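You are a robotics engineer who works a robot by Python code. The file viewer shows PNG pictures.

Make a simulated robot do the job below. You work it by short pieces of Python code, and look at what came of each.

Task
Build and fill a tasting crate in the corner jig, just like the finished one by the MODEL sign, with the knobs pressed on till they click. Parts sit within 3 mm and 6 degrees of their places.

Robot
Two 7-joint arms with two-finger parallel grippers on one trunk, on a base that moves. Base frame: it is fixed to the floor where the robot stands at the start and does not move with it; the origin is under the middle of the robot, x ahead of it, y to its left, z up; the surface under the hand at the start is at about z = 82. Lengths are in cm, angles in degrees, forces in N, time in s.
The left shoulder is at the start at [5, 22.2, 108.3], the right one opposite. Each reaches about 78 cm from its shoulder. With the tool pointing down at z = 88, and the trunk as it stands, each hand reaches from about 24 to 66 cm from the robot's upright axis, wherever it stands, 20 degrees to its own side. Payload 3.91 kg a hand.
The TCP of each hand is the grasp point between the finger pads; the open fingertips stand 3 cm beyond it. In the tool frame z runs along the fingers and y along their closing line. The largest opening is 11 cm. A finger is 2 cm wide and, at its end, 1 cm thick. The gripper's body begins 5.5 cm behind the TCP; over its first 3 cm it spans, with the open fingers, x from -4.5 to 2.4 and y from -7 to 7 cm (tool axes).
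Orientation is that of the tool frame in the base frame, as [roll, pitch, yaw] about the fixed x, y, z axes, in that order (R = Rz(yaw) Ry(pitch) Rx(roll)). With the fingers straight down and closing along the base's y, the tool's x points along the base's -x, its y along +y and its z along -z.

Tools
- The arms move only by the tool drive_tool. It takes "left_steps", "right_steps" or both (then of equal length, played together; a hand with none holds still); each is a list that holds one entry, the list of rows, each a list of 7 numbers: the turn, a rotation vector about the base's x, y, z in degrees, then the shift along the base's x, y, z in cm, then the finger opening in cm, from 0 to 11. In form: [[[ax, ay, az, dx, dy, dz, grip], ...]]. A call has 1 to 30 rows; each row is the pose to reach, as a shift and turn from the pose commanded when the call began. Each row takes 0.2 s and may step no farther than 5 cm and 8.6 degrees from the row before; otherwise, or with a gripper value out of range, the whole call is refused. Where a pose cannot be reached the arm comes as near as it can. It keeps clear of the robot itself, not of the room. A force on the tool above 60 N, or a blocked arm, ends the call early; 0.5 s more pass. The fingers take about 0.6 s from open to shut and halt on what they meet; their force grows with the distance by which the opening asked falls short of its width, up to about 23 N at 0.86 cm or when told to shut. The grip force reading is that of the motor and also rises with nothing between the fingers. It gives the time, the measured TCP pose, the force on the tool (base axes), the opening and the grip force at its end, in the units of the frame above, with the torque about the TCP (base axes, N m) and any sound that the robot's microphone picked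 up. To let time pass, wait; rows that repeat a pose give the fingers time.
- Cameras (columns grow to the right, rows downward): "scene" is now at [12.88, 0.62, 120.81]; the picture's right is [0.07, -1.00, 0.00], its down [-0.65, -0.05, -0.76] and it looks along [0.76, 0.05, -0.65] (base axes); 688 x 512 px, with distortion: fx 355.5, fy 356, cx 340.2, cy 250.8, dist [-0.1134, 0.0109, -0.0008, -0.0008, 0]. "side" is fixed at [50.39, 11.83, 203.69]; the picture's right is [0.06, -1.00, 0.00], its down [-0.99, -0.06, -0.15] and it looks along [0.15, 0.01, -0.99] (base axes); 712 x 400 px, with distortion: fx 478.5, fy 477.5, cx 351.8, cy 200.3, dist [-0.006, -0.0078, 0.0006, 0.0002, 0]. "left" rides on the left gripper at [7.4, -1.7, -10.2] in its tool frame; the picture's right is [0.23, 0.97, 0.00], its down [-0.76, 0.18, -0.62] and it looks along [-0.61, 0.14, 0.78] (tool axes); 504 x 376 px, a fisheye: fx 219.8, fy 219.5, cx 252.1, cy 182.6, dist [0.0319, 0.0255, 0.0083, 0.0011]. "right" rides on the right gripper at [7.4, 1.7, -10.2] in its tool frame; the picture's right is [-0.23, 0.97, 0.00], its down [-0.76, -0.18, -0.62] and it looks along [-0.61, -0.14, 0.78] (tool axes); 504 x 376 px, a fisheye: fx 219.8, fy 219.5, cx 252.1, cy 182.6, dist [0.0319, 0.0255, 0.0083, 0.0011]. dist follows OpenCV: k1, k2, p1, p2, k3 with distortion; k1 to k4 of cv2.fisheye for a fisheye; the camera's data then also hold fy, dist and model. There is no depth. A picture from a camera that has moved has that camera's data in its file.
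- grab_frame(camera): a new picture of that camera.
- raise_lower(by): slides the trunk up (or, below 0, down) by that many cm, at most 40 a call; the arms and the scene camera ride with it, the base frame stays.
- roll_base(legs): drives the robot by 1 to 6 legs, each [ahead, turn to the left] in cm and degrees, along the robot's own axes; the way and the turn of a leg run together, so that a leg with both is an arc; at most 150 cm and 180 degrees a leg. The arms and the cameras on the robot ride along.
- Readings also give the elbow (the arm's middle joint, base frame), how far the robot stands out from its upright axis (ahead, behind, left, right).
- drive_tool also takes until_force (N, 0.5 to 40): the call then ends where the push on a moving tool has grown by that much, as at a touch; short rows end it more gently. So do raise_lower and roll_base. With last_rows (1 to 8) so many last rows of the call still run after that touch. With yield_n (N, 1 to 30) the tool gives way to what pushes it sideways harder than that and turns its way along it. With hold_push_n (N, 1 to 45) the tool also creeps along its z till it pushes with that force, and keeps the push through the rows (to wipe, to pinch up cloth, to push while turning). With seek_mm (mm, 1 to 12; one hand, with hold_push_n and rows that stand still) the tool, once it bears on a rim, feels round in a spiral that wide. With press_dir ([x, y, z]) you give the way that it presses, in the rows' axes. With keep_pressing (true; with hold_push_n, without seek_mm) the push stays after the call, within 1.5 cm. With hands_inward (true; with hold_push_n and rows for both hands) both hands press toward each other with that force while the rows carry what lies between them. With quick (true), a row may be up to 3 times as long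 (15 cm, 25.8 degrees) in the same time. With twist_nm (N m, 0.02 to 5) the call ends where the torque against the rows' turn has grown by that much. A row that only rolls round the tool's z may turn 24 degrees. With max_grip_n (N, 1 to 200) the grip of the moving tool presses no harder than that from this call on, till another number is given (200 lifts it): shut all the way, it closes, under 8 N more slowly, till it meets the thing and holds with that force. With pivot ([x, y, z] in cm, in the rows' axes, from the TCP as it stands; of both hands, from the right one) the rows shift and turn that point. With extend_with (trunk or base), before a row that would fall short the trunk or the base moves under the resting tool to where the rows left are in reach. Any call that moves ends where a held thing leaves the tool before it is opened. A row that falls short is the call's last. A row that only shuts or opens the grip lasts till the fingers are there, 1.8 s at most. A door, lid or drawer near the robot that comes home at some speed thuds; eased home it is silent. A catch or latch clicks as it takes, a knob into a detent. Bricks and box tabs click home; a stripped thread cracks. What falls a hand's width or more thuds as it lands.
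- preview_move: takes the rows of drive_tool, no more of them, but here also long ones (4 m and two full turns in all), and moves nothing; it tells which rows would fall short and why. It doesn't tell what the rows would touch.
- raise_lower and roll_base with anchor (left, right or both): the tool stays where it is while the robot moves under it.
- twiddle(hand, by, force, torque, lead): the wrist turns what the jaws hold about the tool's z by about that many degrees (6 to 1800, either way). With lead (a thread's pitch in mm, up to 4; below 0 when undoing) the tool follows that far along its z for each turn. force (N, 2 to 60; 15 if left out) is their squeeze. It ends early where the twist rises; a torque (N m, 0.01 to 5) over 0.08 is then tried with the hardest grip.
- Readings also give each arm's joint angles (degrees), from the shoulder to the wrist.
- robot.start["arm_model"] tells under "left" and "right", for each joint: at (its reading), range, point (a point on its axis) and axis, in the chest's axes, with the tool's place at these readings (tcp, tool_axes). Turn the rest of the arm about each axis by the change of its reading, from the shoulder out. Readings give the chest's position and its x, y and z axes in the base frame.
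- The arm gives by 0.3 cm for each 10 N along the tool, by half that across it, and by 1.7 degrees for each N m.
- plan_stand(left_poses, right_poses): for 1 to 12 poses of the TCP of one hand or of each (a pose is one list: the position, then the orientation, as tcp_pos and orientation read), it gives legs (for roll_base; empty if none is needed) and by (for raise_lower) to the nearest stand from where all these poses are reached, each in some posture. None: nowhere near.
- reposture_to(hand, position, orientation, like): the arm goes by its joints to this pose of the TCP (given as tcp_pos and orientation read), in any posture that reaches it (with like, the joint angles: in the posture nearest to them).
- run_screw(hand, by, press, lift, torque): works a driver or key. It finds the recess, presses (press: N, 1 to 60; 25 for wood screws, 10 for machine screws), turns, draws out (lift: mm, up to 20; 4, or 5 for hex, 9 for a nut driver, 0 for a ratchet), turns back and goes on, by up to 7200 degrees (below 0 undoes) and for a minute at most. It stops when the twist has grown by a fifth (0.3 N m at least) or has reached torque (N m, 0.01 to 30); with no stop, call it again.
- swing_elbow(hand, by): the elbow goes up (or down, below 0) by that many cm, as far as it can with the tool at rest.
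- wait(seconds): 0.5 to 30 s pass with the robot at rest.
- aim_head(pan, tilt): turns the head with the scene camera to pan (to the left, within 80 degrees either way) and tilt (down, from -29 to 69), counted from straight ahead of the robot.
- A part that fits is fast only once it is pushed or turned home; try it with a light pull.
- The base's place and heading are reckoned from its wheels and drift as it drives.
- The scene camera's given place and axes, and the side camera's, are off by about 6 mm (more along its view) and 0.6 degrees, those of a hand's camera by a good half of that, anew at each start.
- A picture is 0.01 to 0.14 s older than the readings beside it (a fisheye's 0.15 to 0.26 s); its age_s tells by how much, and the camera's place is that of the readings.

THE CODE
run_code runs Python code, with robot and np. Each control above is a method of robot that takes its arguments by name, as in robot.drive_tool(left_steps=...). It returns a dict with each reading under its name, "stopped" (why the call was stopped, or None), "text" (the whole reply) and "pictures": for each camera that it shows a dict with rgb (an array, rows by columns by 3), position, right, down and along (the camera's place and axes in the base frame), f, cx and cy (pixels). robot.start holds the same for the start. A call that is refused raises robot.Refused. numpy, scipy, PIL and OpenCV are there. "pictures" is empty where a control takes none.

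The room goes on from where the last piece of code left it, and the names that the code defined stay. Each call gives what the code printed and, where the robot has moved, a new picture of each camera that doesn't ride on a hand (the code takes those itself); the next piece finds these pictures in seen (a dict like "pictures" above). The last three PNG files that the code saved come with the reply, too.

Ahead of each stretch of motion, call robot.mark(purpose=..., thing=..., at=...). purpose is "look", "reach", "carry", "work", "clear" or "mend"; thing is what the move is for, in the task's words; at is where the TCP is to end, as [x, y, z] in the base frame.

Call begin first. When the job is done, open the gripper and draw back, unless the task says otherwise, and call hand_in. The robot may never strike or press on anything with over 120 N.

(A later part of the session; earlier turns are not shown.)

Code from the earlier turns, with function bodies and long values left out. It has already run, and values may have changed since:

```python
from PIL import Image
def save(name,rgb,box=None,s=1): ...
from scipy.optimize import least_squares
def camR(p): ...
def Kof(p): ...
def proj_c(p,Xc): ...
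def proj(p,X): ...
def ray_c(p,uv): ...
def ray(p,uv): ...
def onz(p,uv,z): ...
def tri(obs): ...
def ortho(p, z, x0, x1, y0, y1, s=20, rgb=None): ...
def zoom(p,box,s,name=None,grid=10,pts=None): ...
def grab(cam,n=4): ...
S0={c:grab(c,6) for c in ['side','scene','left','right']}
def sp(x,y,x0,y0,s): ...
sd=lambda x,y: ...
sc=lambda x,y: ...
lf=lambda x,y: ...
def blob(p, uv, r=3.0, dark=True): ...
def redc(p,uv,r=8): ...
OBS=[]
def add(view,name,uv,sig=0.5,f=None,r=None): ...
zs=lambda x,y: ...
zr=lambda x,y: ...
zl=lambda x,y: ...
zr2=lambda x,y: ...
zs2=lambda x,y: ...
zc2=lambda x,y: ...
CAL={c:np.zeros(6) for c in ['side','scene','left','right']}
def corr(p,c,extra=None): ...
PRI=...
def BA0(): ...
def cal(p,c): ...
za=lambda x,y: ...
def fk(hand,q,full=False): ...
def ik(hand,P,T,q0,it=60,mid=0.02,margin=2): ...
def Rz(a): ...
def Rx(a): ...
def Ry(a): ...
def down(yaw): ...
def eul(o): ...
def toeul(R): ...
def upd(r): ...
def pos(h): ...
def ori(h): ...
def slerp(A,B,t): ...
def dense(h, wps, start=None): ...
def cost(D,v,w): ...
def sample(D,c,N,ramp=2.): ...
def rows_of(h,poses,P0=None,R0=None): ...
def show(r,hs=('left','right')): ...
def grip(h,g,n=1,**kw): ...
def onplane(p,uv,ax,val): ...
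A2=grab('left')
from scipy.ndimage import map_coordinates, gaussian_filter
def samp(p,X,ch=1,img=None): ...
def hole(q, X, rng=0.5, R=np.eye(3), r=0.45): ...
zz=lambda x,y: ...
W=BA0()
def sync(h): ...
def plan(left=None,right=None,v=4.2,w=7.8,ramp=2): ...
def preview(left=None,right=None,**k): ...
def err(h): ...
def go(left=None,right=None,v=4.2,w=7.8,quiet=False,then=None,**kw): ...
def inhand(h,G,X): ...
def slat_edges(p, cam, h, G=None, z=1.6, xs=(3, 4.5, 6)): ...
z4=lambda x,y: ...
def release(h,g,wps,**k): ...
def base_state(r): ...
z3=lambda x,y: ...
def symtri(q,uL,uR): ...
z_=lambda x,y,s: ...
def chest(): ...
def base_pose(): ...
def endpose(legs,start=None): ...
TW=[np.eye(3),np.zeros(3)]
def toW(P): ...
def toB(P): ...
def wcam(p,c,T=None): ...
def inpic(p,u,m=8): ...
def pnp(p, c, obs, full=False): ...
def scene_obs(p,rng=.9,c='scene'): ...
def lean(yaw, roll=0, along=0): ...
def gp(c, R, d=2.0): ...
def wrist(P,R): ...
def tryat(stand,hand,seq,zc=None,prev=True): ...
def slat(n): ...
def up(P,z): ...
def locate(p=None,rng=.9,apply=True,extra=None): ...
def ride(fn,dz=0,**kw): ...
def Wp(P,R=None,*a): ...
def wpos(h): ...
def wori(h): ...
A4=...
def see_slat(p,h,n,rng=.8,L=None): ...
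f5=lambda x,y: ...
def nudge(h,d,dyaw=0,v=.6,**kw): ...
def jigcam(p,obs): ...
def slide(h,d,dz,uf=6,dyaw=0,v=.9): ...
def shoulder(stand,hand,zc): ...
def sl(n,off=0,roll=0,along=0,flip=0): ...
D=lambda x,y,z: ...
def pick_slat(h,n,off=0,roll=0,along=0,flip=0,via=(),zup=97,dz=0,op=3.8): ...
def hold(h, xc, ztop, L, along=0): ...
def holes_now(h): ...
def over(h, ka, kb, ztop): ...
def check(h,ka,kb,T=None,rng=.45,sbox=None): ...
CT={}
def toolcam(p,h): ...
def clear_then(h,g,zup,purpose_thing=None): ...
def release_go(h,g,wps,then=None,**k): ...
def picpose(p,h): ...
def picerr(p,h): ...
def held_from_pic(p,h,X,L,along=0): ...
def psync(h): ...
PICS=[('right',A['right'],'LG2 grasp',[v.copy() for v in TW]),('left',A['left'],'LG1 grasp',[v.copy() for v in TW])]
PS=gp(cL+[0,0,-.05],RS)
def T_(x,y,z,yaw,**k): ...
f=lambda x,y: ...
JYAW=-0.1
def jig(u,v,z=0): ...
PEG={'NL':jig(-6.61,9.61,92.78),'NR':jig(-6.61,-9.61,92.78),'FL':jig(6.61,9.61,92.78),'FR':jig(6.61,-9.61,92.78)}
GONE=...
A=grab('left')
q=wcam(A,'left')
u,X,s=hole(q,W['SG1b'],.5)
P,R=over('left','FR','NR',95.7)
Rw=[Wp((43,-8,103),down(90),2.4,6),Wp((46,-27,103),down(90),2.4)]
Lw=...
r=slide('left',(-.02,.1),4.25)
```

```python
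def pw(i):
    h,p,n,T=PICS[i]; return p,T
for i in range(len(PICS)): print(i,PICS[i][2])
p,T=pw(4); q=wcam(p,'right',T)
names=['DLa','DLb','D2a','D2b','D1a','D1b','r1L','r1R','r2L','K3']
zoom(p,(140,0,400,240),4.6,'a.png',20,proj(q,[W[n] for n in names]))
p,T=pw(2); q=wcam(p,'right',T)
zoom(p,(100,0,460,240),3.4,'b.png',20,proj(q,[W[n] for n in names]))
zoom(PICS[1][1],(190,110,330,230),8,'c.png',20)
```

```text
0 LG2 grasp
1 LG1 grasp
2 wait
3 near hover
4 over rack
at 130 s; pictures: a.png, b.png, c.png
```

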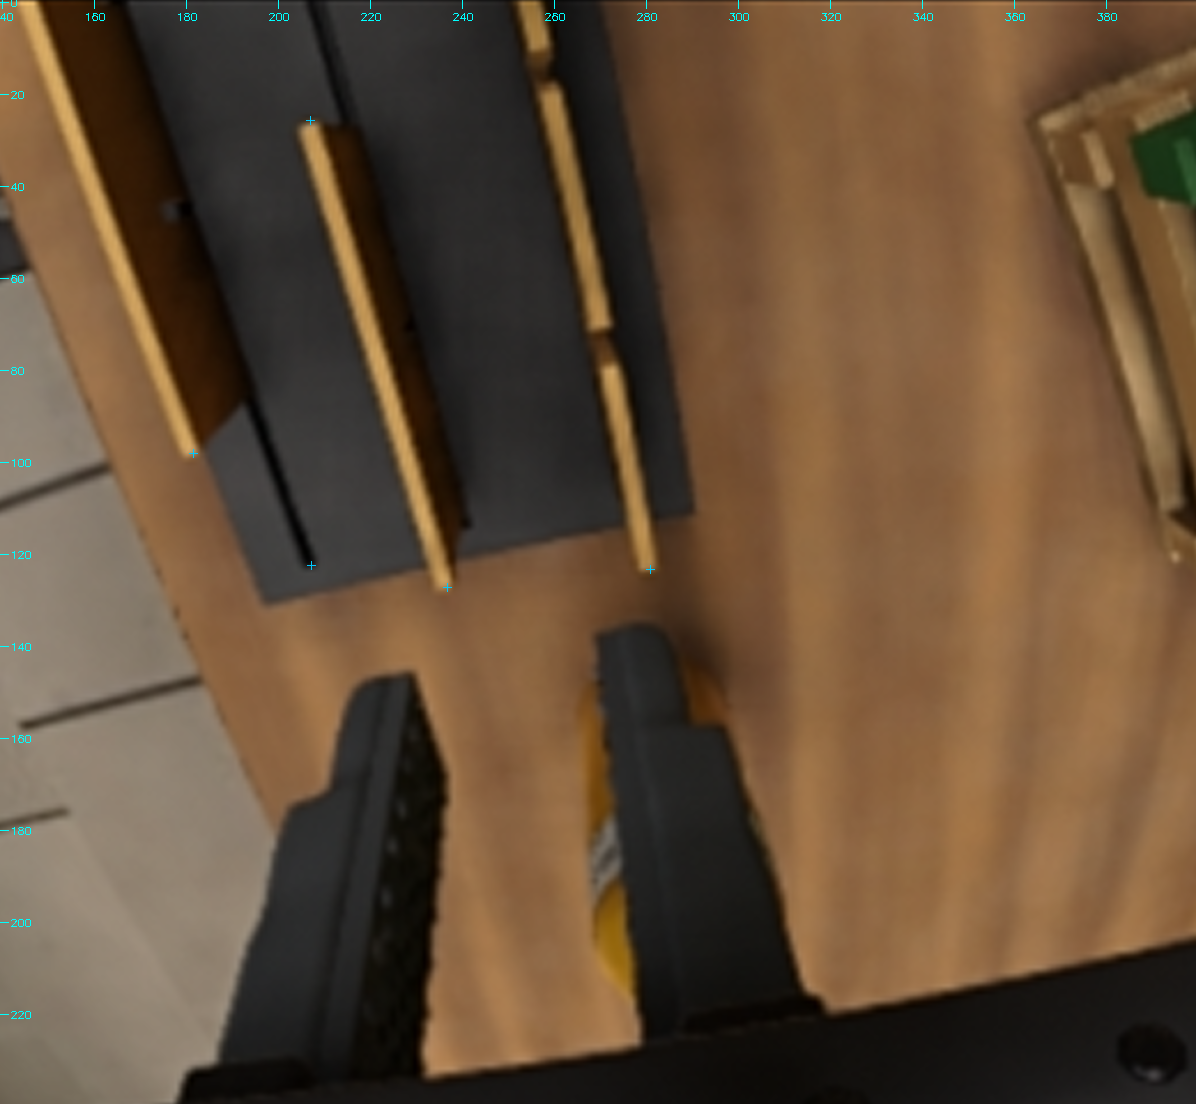

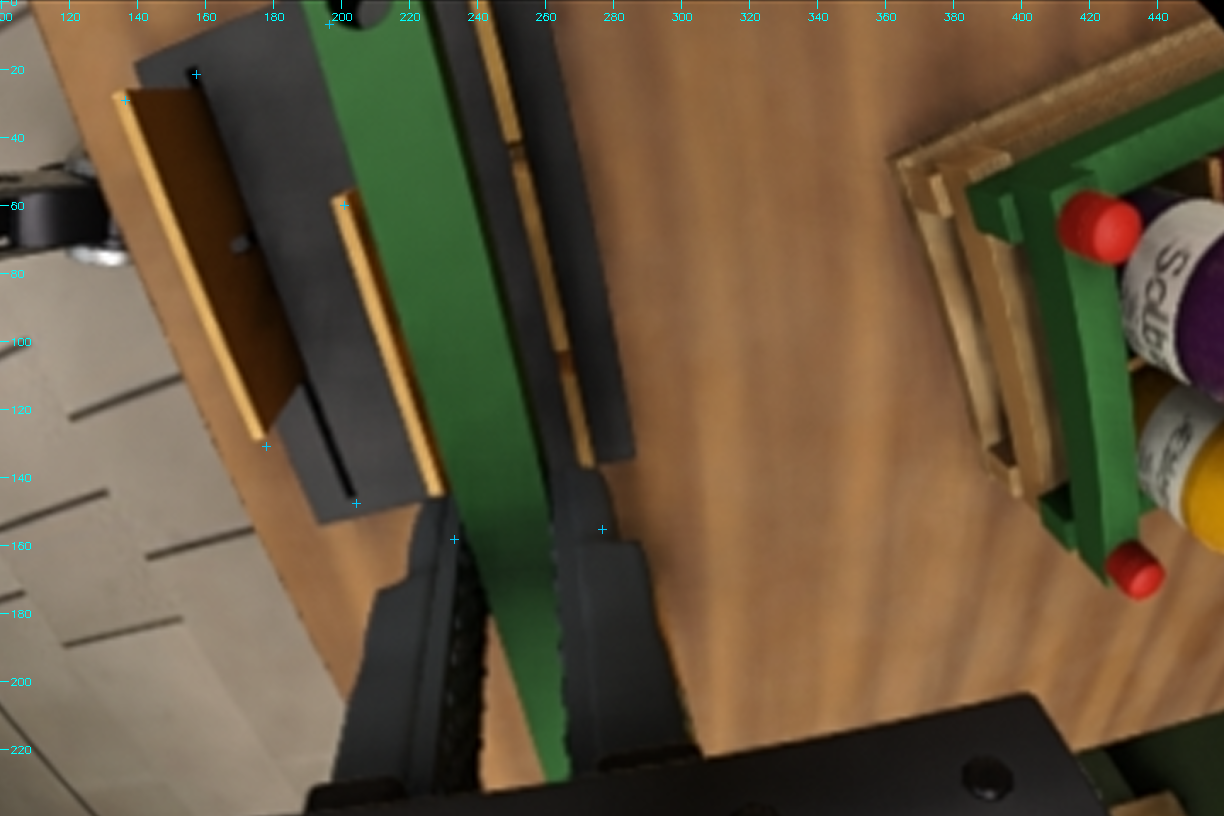

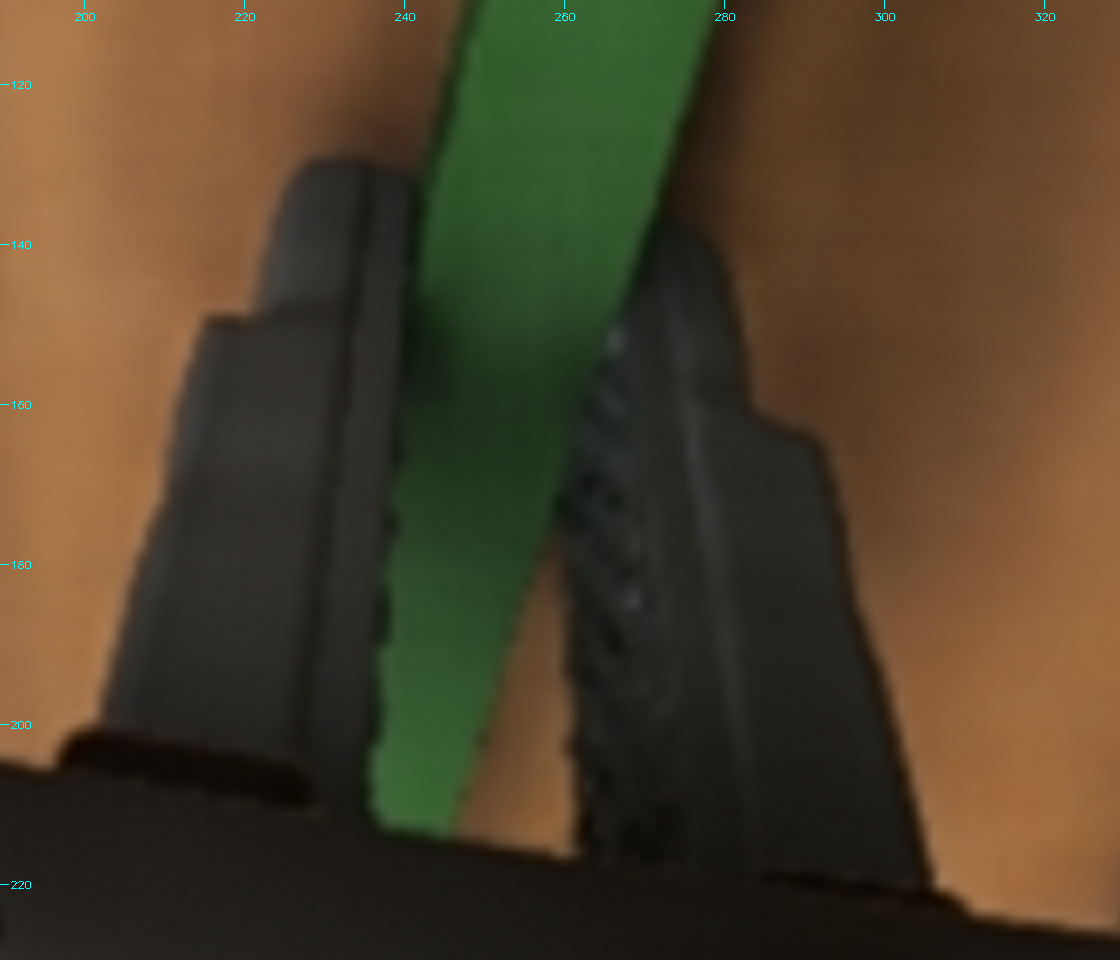

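```python
f=lambda x,y: sp(x,y,140,0,4.6)
qr_=toolcam(PICS[4][1],'right')
print('right tips',onz(qr_,[f(415,672),f(597,633),f(447,776)],3))
ql_=toolcam(A4,'left'); f2=lambda x,y: sp(x,y,60,0,3.2)
print('left tips (3.83)',onz(ql_,[f2(527,409),f2(711,452),f2(688,520)],3))
ql_=toolcam(A2,'left'); print('left tips (4.59)',onz(ql_,[f2(509,407),f2(731,455),f2(704,522)],3))
print('left tips (10.97)',onz(ql_,[lf(428,299),lf(823,382),lf(801,431),lf(425,362)],3))
print('right tips (10.99)',onz(qr_,[zr(376,339),zr(385,497),zr2(512,514),zr2(587,678)],3))
def edges_tool(p,h,z,xs):
    q=toolcam(p,h); t=np.arange(-1.6,1.6,.01); out=[]; g=p['rgb'].astype(np.float32); img=g[...,1]-g[...,0]
    for x in xs:
        gr=np.gradient(gaussian_filter(samp(q,np.c_[t*0+x,t,t*0+z],img=img),4)); out.append((t[gr.argmax()],t[gr.argmin()]))
    return np.array(out)
for i in(0,2,3): print(i,edges_tool(PICS[i][1],'right',1.8,(2.5,5,8)).tolist())
print(edges_tool(PICS[1][1],'left',1.6,(2.5,5,8)).tolist())
print(CAL)
```

```text
right tips [[ 0.88 -1.64  3.  ]
 [ 0.9   1.08  3.  ]
 [-1.04 -1.68  3.  ]]
left tips (3.83) [[ 0.91 -2.05  3.  ]
 [ 0.83  1.96  3.  ]
 [-0.97  1.98  3.  ]]
left tips (4.59) [[ 0.88 -2.42  3.  ]
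 [ 0.87  2.4   3.  ]
 [-0.94  2.36  3.  ]]
left tips (10.97) [[ 0.81 -5.71  3.  ]
 [ 0.83  5.62  3.  ]
 [-0.99  5.69  3.  ]
 [-1.18 -5.72  3.  ]]
right tips (10.99) [[ 0.88  5.36  3.  ]
 [-1.22  5.41  3.  ]
 [ 0.88 -5.96  3.  ]
 [-1.04 -6.04  3.  ]]
0 [[-1.1399999999999997, 0.49000000000000155], [-1.1199999999999997, 0.510000000000002], [-1.0999999999999996, 0.5400000000000018]]
2 [[-1.1499999999999997, -1.54], [-1.1299999999999997, 0.510000000000002], [-1.1099999999999997, 0.5200000000000018]]
3 [[-1.1399999999999997, 0.510000000000002], [-1.1199999999999997, 0.510000000000002], [-1.1099999999999997, 0.5200000000000018]]
[[-0.8899999999999995, 0.8400000000000021], [-0.8999999999999995, 0.8400000000000021], [-0.8899999999999995, 0.8500000000000019]]
{'side': array([-0.1 , -0.06,  0.2 ,  0.38,  0.14,  0.15]), 'scene': array([ 0.39, -0.03, -0.38, -0.46, -0.13,  0.18]), 'left': array([-0.24,  0.2 , -0.2 , -0.01,  0.23,  0.  ]), 'right': array([-0.1 , -0.04,  0.05, -0.25, -0.19,  0.05])}
at 130 s; pictures: none, as the robot has not moved
```

```python
def fit_hand(h,tool_obs,views,pri=2):
    def res(x,show=False):
        c=x[:6]; r=[c/(PRI[h]*pri)]
        q=dict(tool_obs[0][0]); q['position']=CT[h][1]; q['right'],q['down'],q['along']=CT[h][0].T; q=corr(q,c)
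        e=np.array([proj(q,X)[0]-u for _,X,u in tool_obs]); r.append(e.ravel()/.8)
        if show: print('tool',e.round(1).T)
        for i,(p,T,ob) in enumerate(views):
            d=x[6+6*i:12+6*i]; r.append(d/np.array([.15,.15,.15,.12,.12,.12]))
            q=corr(corr(p,c),d); R=T[0]@camR(q); q['position']=T[0]@q['position']+T[1]; q['right'],q['down'],q['along']=R.T
            e=proj(q,np.array([o[0] for o in ob]))-np.array([o[1] for o in ob]); r.append(e.ravel()/.5)
            if show: print(i,d,np.sqrt((e**2).mean()).round(2))
        return np.concatenate(r)
    s=least_squares(res,np.r_[CAL[h],np.zeros(6*len(views))],loss='soft_l1'); res(s.x,True); return s.x[:6]
p4=PICS[4][1]; I=[np.eye(3),np.zeros(3)]
tool_obs=[(p4,[.87,-1.33,3],f(415,672)),(p4,[.87,1.33,3],f(597,633)),(p4,[-1,-1.33,3],f(447,776)),(p4,[.85,5.66,3],zr(376,339)),(p4,[.85,-5.66,3],zr2(512,514))]
old=toolcam(p4,'right')
for x_,(a,b) in zip((2.5,5,8),((-1.14,.50),(-1.12,.51),(-1.11,.525))):
    tool_obs+=[(p4,[x_,-.815,1.8],proj(old,[x_,a,1.8])[0]),(p4,[x_,.815,1.8],proj(old,[x_,b,1.8])[0])]
W0=dict(W); W0['gL']=np.array([48.27,17.82,83.04]); W0['gR']=np.array([48.26,.3,83.04])
f3=lambda x,y: sp(x,y,100,0,3.4); f6=lambda x,y: sp(x,y,60,0,3)
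views=[(S0['right'],I,[(W0[o[1]],o[2]) for o in OBS if o[0]=='right0']),
 (p4,PICS[4][3],[(W['D2a'],f(309,125)),(W['D2b'],f(443,588)),(W['DLb'],f(648,571)),(W['D1b'],f(189,456)),(W['r1R'],f(309,566))]),
 (PICS[2][1],PICS[2][3],[(W['D1a'],f3(120,93)),(W['D1b'],f3(260,438)),(W['D2a'],f3(338,200)),(W['r1R'],f3(352,498)),(W['r1L'],f3(191,67))]),
 (PICS[3][1],PICS[3][3],[(W['K3'],f6(1139,316)),(PEG['FR'],f6(1011,593)),(W['gR'],f6(768,457))])]
CALR=fit_hand('right',tool_obs,views); print(CALR)
# knob size
q=wcam(PICS[2][1],'right',PICS[2][3])
A_=grab('scene',6); q=wcam(A_,'scene')
im=[zoom(A_,(136,358,162,384),20,None,10,proj(q,[up(W['K1'],81.85),W['K1'],up(W['K1'],83.6)])),zoom(A_,(520,187,546,213),20,None,10)]
Image.fromarray(np.hstack(im)).save('a.png'); print(np.linalg.norm(W['K1']-q['position']),ray(q,proj(q,W['K1'])))
zoom(A2,(330,10,380,55),14,'b.png',10); q=cal(A2,'left'); print(np.linalg.norm(W['K2']-q['position']),ray(q,proj(q,W['K2'])))
```

```text
tool [[ 0.2 -0.7  0.6  0.1  0.1  0.4  0.3  0.1  0.2 -0.1 -0.1]
 [-0.   0.4 -0.6  0.4  0.2 -0.2 -0.1 -0.2 -0.2 -0.2 -0.2]]
0 [ 0.02 -0.02  0.04 -0.28  0.02  0.01] 0.19
1 [ 0.01 -0.05 -0.05 -0.19 -0.01 -0.04] 0.25
2 [-0.08 -0.   -0.08 -0.08  0.21  0.05] 0.28
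3 [-0.06 -0.08  0.03 -0.13  0.15  0.24] 0.38
[-0.2  -0.04  0.    0.04 -0.27  0.02]
51.121012793171396 [[ 0.35  0.5  -0.79]]
20.494907784156318 [[ 0.4   0.05 -0.92]]
at 130 s; pictures: a.png, b.png
```

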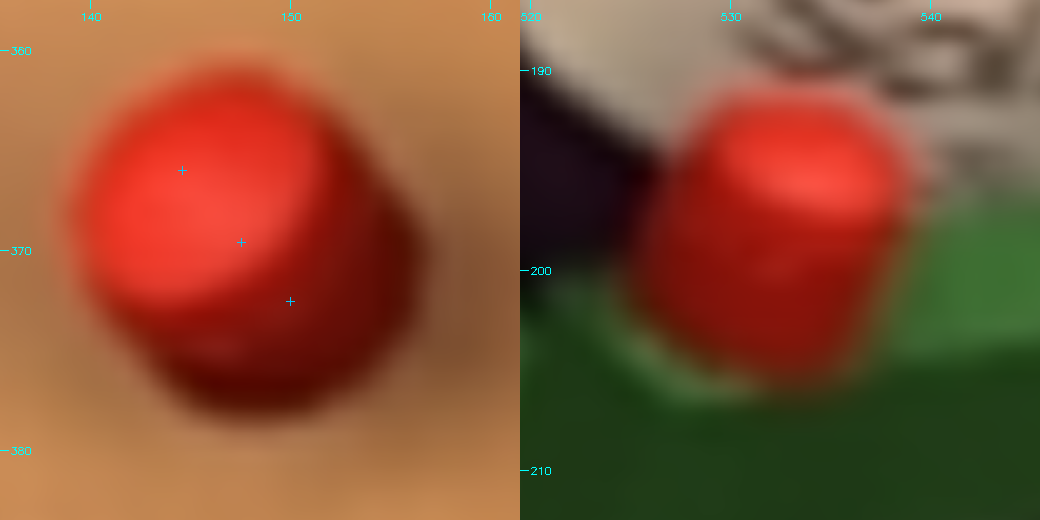

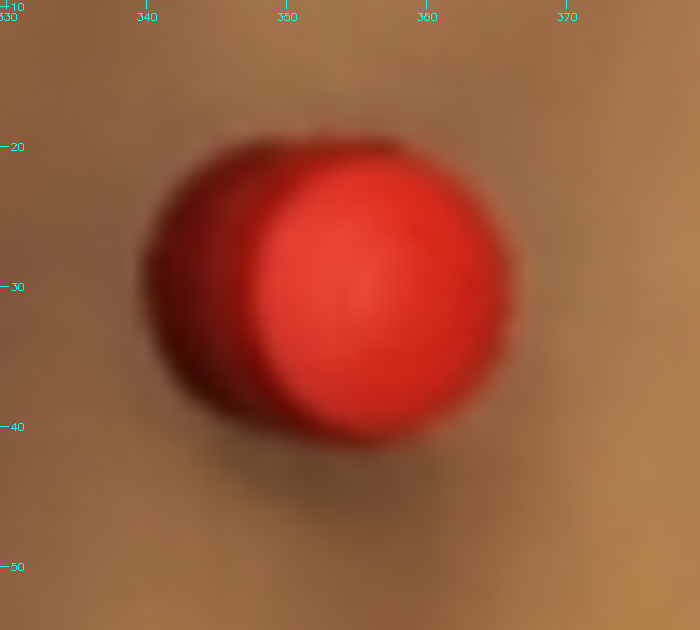

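```python
CAL['right']=CALR; psync('left'); psync('right')
r=clear_then('left',3.2,98.5,'short green slat')
RK=lean(35,0,-9); KZ=82.25
def knob_pose(c,R,tip=KZ):
    # fingertips' lowest corner at height tip, the pads' middle on the knob's axis at its mid height
    s=abs(R[2,0]); zt=tip+s*1.0; T=up(c,zt); T=T+R[:,2]*[1,1,0]*(82.75-zt)/abs(R[2,2]); return T-3*R[:,2]
PK=knob_pose(W['K2'],RK); print(PK)
Lw=[Wp((50,14,102),down(10),3.6,6),Wp((58,40,102),lean(30,0,-6),3.6,6),Wp(PK-RK[:,2]*10,RK,3.6,3),Wp(PK-RK[:,2]*4,RK,3.6)]
cD=(W['DLa']+W['DLb'])/2
Rw=[Wp((48,-22,101),down(90),2.4,3),Wp(up(cD,95),down(90),2.4)]
r=preview(Lw+[Wp(PK)],Rw+[Wp(up(cD,91))])
if 'every row' in r['text']:
    robot.mark(purpose='reach',thing='long divider (right hand), knob (left hand)',at=[cD[0],cD[1],91])
    r=go(Lw,Rw)
    A={h:grab(h) for h in('left','right')}
    q=wcam(A['right'],'right'); zoom(A['right'],(140,0,400,240),4.6,'a.png',20,proj(q,[W[n] for n in names]+[cD+[0,k,0] for k in(-6,-3,0,3,6)]))
    q=wcam(A['left'],'left'); zoom(A['left'],(190,40,330,200),6,'b.png',20,proj(q,[up(W['K2'],81.85),W['K2'],up(W['K2'],83.45)]))
```

```text
t 131.1 stopped: None
  left [48.54, -0.68, 98.61] [-179.9, 0.1, -0.3] F [-0.6, 0.3, -0.4] T [-0.02, -0.04, -0.01] w 3.21 0.1 q [92.9, 14.0, -82.1, 91.0, 93.0, -98.7, -96.5] el [43.27, 26.97, 113.42]
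  >> left joints allow a turn about the tool's z of: [70.0, -270.0] | stops so far: 1
  err [ 0.18 -0.05  0.11] [-0.11  0.18  0.08]
[66.35 49.16 85.37]
18 rows: every row is in reach
t 135.0 stopped: None
  left [66.14, 48.59, 89.48] [179.9, -9.0, 34.8] F [-0.4, 0.0, 0.3] T [0.0, 0.0, 0.04] w 3.58 0.1 q [81.4, 54.2, -80.9, 50.7, 79.3, -81.4, -142.2] el [35.09, 46.21, 108.89]
  right [47.93, -21.15, 95.0] [-179.7, 0.2, 89.8] F [0.4, -0.6, 0.6] T [-0.03, -0.01, 0.0] w 2.49 0.2 q [108.3, 46.0, -109.2, 103.5, -79.0, 81.8, -41.5] el [27.42, -40.99, 117.63]
  >> left joints allow a turn about the tool's z of: [30.0, -310.0] | right joints allow a turn about the tool's z of: [220.0, -130.0] | stops so far: 1
  err left [0.02 0.03 0.16] [-0.08 -0.06  0.07]
  err right [-0.23 -0.    0.  ] [-0.2   0.3   0.09]
at 135 s; pictures: scene, side, a.png, b.png
```

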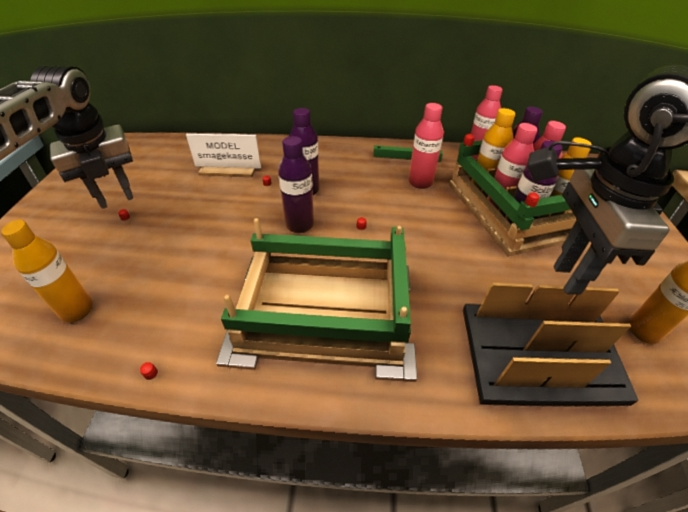

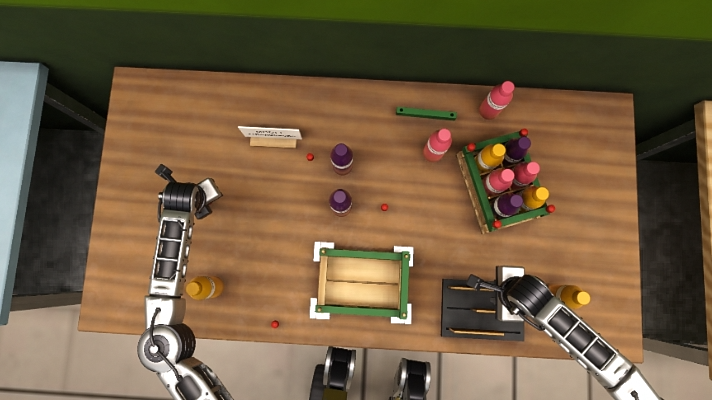

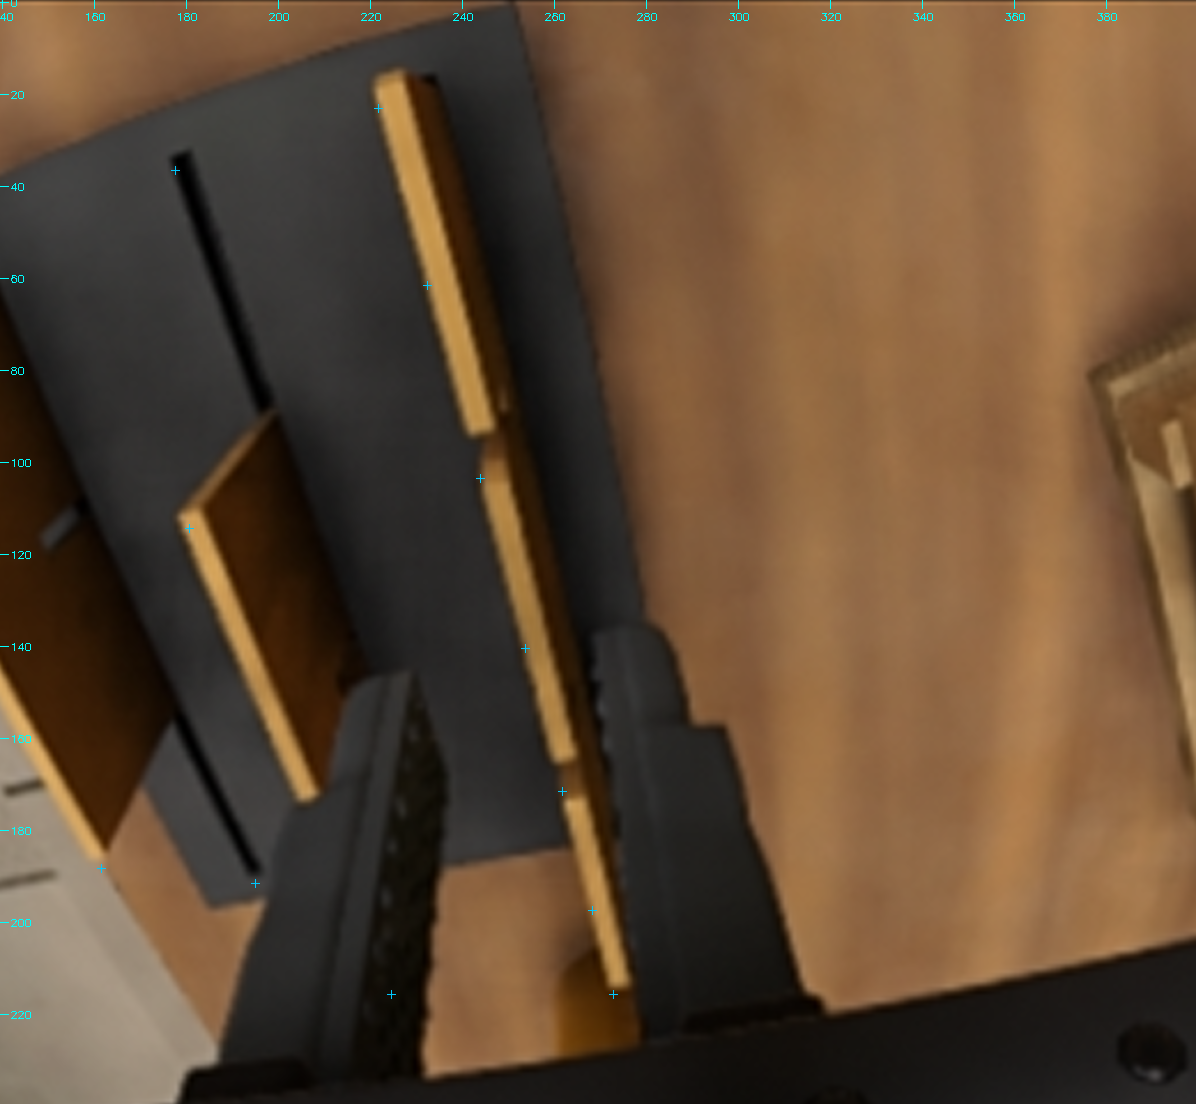

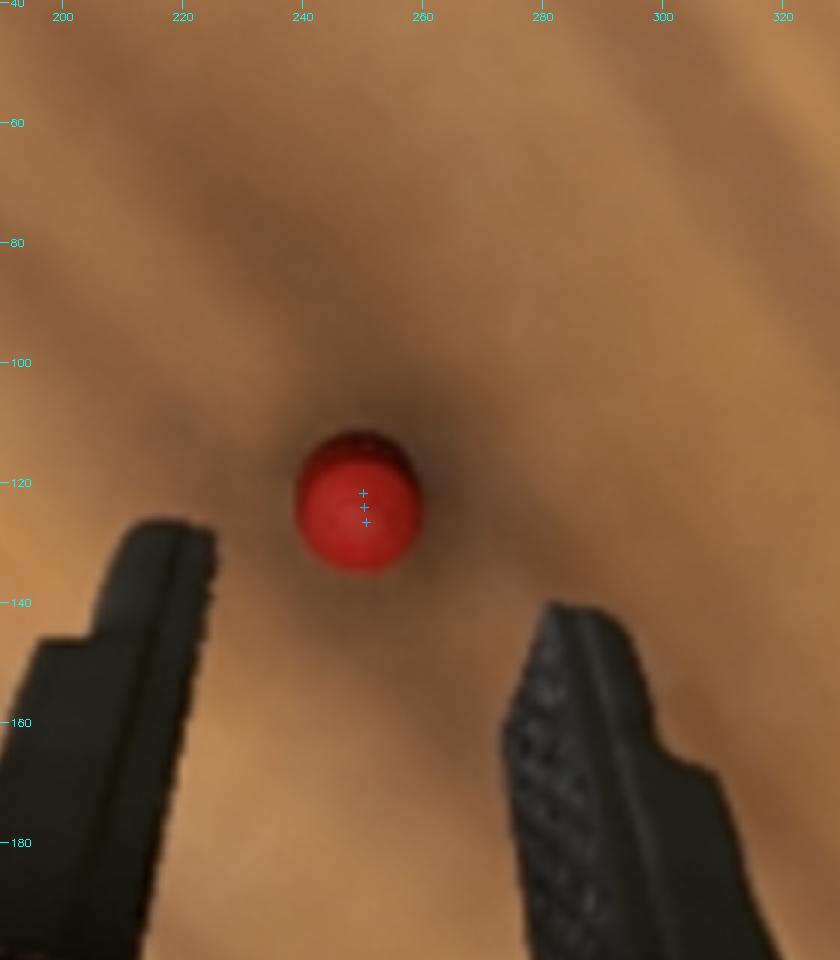

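```python
PICS.append(('right',A['right'],'over DL',[v.copy() for v in TW]))
q=wcam(A['right'],'right')
pts=onz(q,[f(391,73),f(481,433),f(495,478),f(565,762),f(574,798),f(619,987)],90.1); print(pts, np.diff(pts[:,1]))
print('thick',onz(q,[f(375,82),f(405,74)],90.1))
print('D2a',onz(q,f(192,511),89.4),'D1b',onz(q,f(101,859),89.4),'rack',onz(q,[f(180,153),f(256,874)],83.4))
cD2=(pts[0]+pts[-1])/2; d=pts[0]-pts[-1]; yD=np.degrees(np.arctan2(d[1],d[0])); print(cD2,yD,picerr(A['right'],'right'),picerr(A['left'],'left'))
q=wcam(A['left'],'left'); u=redc(A['left'],proj(q,W['K2'])[0],16); Xk=onz(q,u,82.65)[0]; print('knob',Xk-W['K2'])
eL=picerr(A['left'],'left')[0]; eR=picerr(A['right'],'right')[0]
PK=knob_pose(Xk,RK)-eL*[1,1,0]; PD=up(cD2,91.1)-eR*[1,1,0]
r=go([Wp(PK,RK,3.2)],[Wp(PD+[0,0,2.5],down(yD),2.2,1),Wp(PD,down(yD),2.0)],v=1.5,then={'left':0,'right':0}); GONE|={'K2'}
A={h:grab(h) for h in('left','right')}; PICS.append(('right',A['right'],'DL grasp',[v.copy() for v in TW]))
zoom(A['right'],(140,0,400,240),4.6,'a.png',20); zoom(A['left'],(190,90,330,200),7,'b.png',20)
print(picerr(A['right'],'right'),picerr(A['left'],'left'))
```

```text
[[ 48.52 -12.03  90.1 ]
 [ 48.43 -17.32  90.1 ]
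 [ 48.46 -18.06  90.1 ]
 [ 48.42 -23.42  90.1 ]
 [ 48.42 -24.24  90.1 ]
 [ 48.39 -29.43  90.1 ]] [-5.29 -0.74 -5.36 -0.82 -5.19]
thick [[ 48.29 -12.09  90.1 ]
 [ 48.7  -12.09  90.1 ]]
D2a [[ 43.43 -17.53  89.4 ]] D1b [[ 38.36 -24.03  89.4 ]] rack [[ 43.42 -11.67  83.4 ]
 [ 38.33 -29.75  83.4 ]]
[ 48.46 -20.73  90.1 ] 89.57716801841848 (array([-0.1 ,  0.04, -0.06]), array([-0.2 ,  0.2 ,  0.01])) (array([ 0.09, -0.03, -0.02]), array([-0.1 ,  0.06,  0.05]))
knob [-0.02  0.08  0.  ]
t 136.8 stopped: None
  left [66.65, 49.05, 85.41] [179.9, -8.8, 34.8] F [-1.1, 0.4, -0.1] T [0.01, 0.03, 0.01] w 1.69 23.0 q [77.2, 51.3, -80.4, 44.8, 79.7, -76.7, -145.0] el [35.73, 45.06, 107.41]
  right [48.26, -20.97, 91.19] [179.9, 0.2, 89.3] F [0.2, -1.1, 0.1] T [-0.01, -0.03, 0.05] w 0.29 22.8 q [104.9, 45.1, -112.2, 103.2, -82.5, 76.5, -40.4] el [28.18, -41.06, 116.51]
  >> left joints allow a turn about the tool's z of: [20.0, -320.0] | right joints allow a turn about the tool's z of: [210.0, -130.0] | stops so far: 1
  err left [0.13 0.02 0.04] [-0.2   0.11  0.07]
  err right [-0.22 -0.04  0.09] [-0.2  -0.1   0.01]
(array([-0.13, -0.05, -0.08]), array([-0.14, -0.18,  0.15])) (array([ 0.06, -0.08, -0.07]), array([-0.15,  0.17, -0.1 ]))
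at 137 s; pictures: scene, side, a.png, b.png
```

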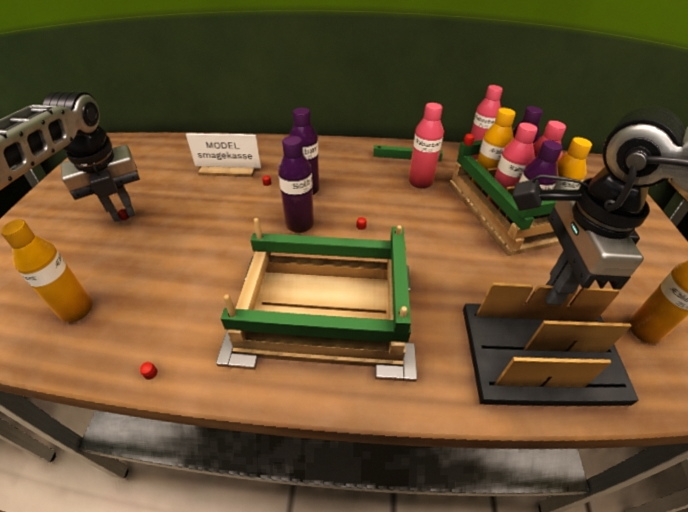

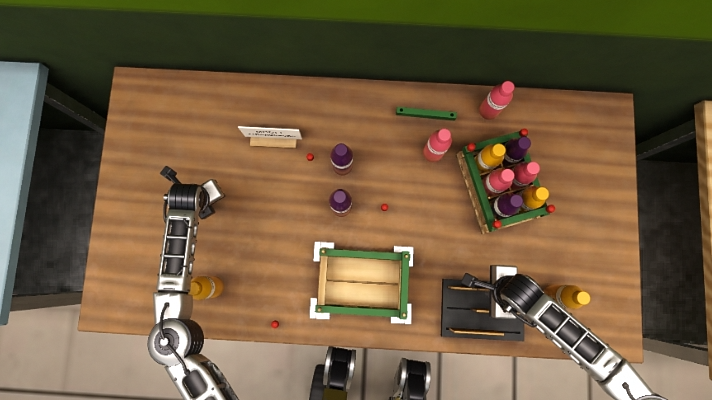

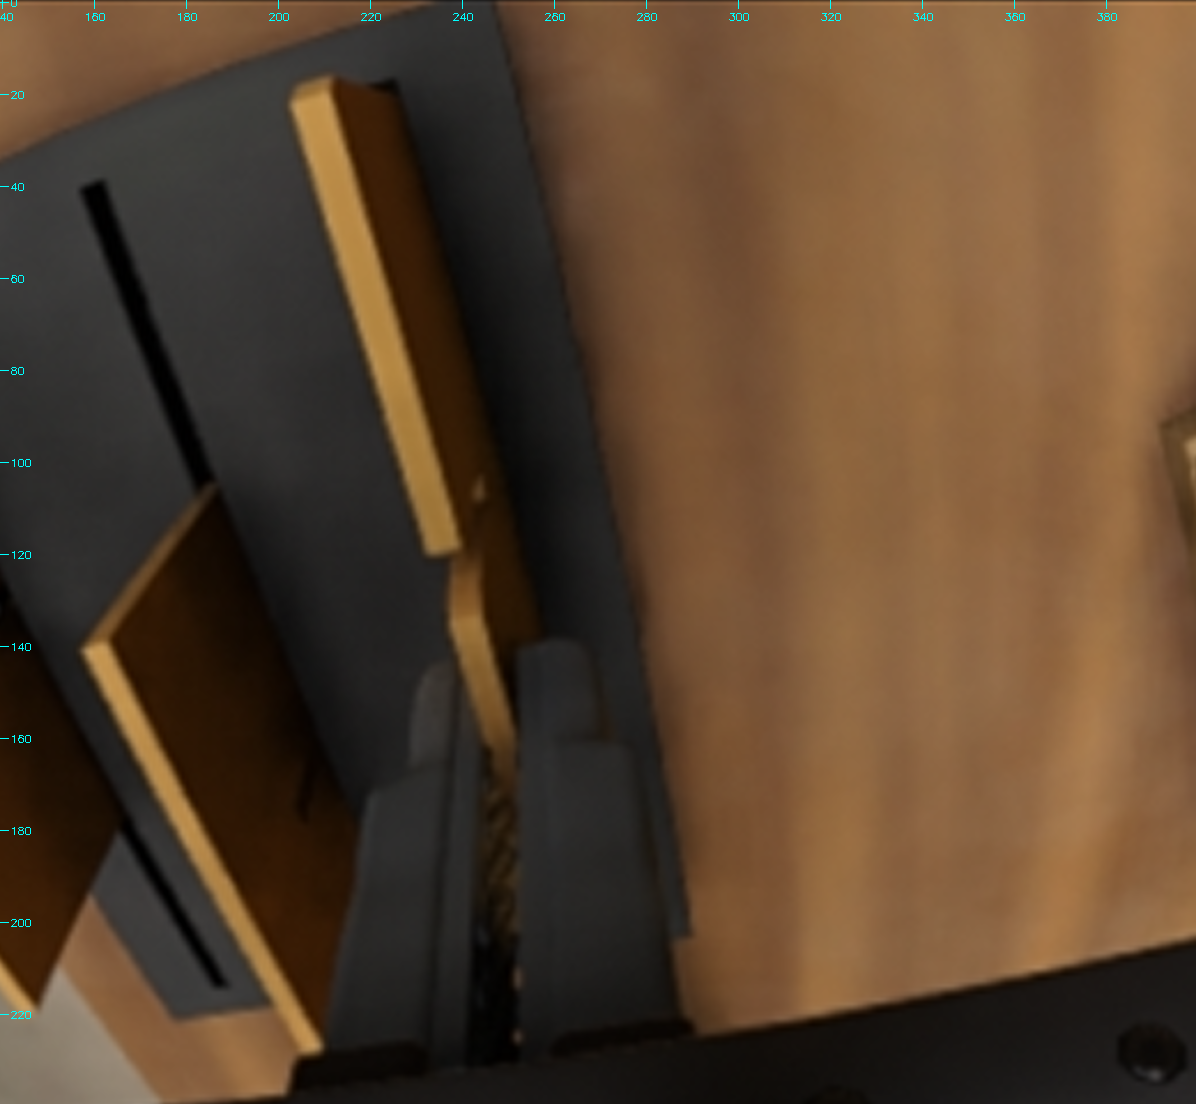

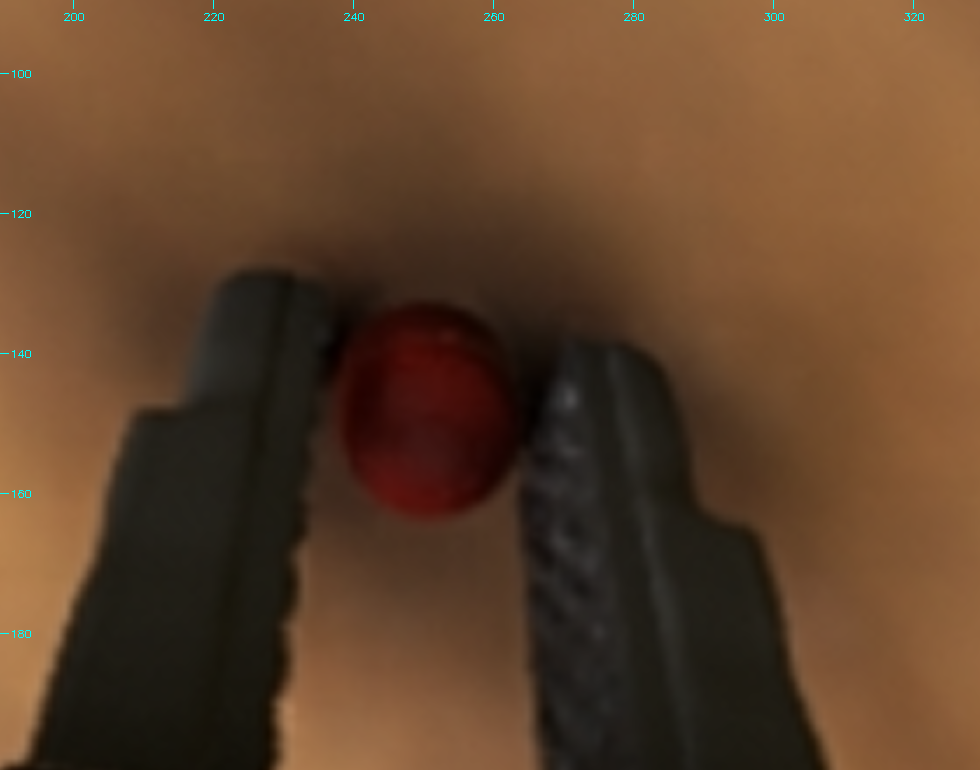

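```python
q=toolcam(A['right'],'right'); tt=onz(q,[f(311,84),f(441,553),f(465,619)],1.0); print('DL in tool',tt)
Pk,Rk=picpose(A['left'],'left'); KNOB={'left':(TW[0]@Rk).T@(up(Xk,81.85)-toW(Pk))}; KS={'left':Ry(-9)}; print('knob bottom in tool',KNOB)
PDh=jig(0,0,102.0)
Rw=[Wp(up(PD,95),None,None,1,.5),Wp(up(PD,103.5),None,None,3),Wp(up(PDh,103.5),down(90+JYAW),None,1.5),Wp(PDh,None,None,1,.5)]
Lw=[Wp(up(PK,97)-[1.5,1,0],None,None,4),Wp((58,34,102),lean(10,0,-9))]
r=preview(Lw,Rw)
if 'every row' in r['text']:
    robot.mark(purpose='carry',thing='long divider',at=[PDh[0],PDh[1],91])
    r=go(Lw,Rw)
    B={c:grab(c) for c in['right','scene','side']}; print(picerr(B['right'],'right'))
    q=wcam(B['scene'],'scene'); tg=[jig(0,s*8.6,z) for s in(1,-1) for z in(101,93.5)]
    zoom(B['scene'],(200,120,440,345),5,'a.png',20,proj(q,tg+list(PEG.values())+[W['gL'],W['gR']]))
    zoom(B['side'],(300,228,430,338),9,'b.png',20,proj(cal(B['side'],'side'),tg))
    zoom(B['right'],(140,0,400,240),4.6,'c.png',20,proj(wcam(B['right'],'right'),tg+[W['gL'],W['gR']]))
```

```text
DL in tool [[ 8.71 -0.04  1.  ]
 [ 3.37 -0.12  1.  ]
 [ 2.47 -0.07  1.  ]]
knob bottom in tool {'left': array([-0.07, -0.03,  3.48])}
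14 rows: every row is in reach
t 140.1 stopped: None
  left [58.32, 33.86, 102.05] [180.0, -9.0, 9.7] F [-0.9, 0.0, -0.3] T [0.0, -0.03, 0.02] w 1.68 22.9 q [93.0, 61.3, -76.9, 92.3, 85.4, -99.4, -133.9] el [32.58, 48.71, 112.98]
  right [48.26, 8.81, 102.09] [-179.9, 0.2, 89.8] F [0.3, -0.1, 0.1] T [0.02, 0.01, 0.01] w 0.29 22.6 q [112.2, -4.3, -99.9, 74.6, -65.5, 85.6, -20.1] el [36.45, -17.84, 122.63]
  >> left joints allow a turn about the tool's z of: [30.0, -300.0] | right joints allow a turn about the tool's z of: [210.0, -150.0] | stops so far: 1
  err left [0.12 0.07 0.05] [-0.    0.   -0.01]
  err right [-0.12  0.03  0.09] [-0.2   0.1   0.19]
(array([-0.06,  0.  ,  0.06]), array([-0.08,  0.05,  0.14]))
at 140 s; pictures: scene, side, a.png, b.png, c.png
```

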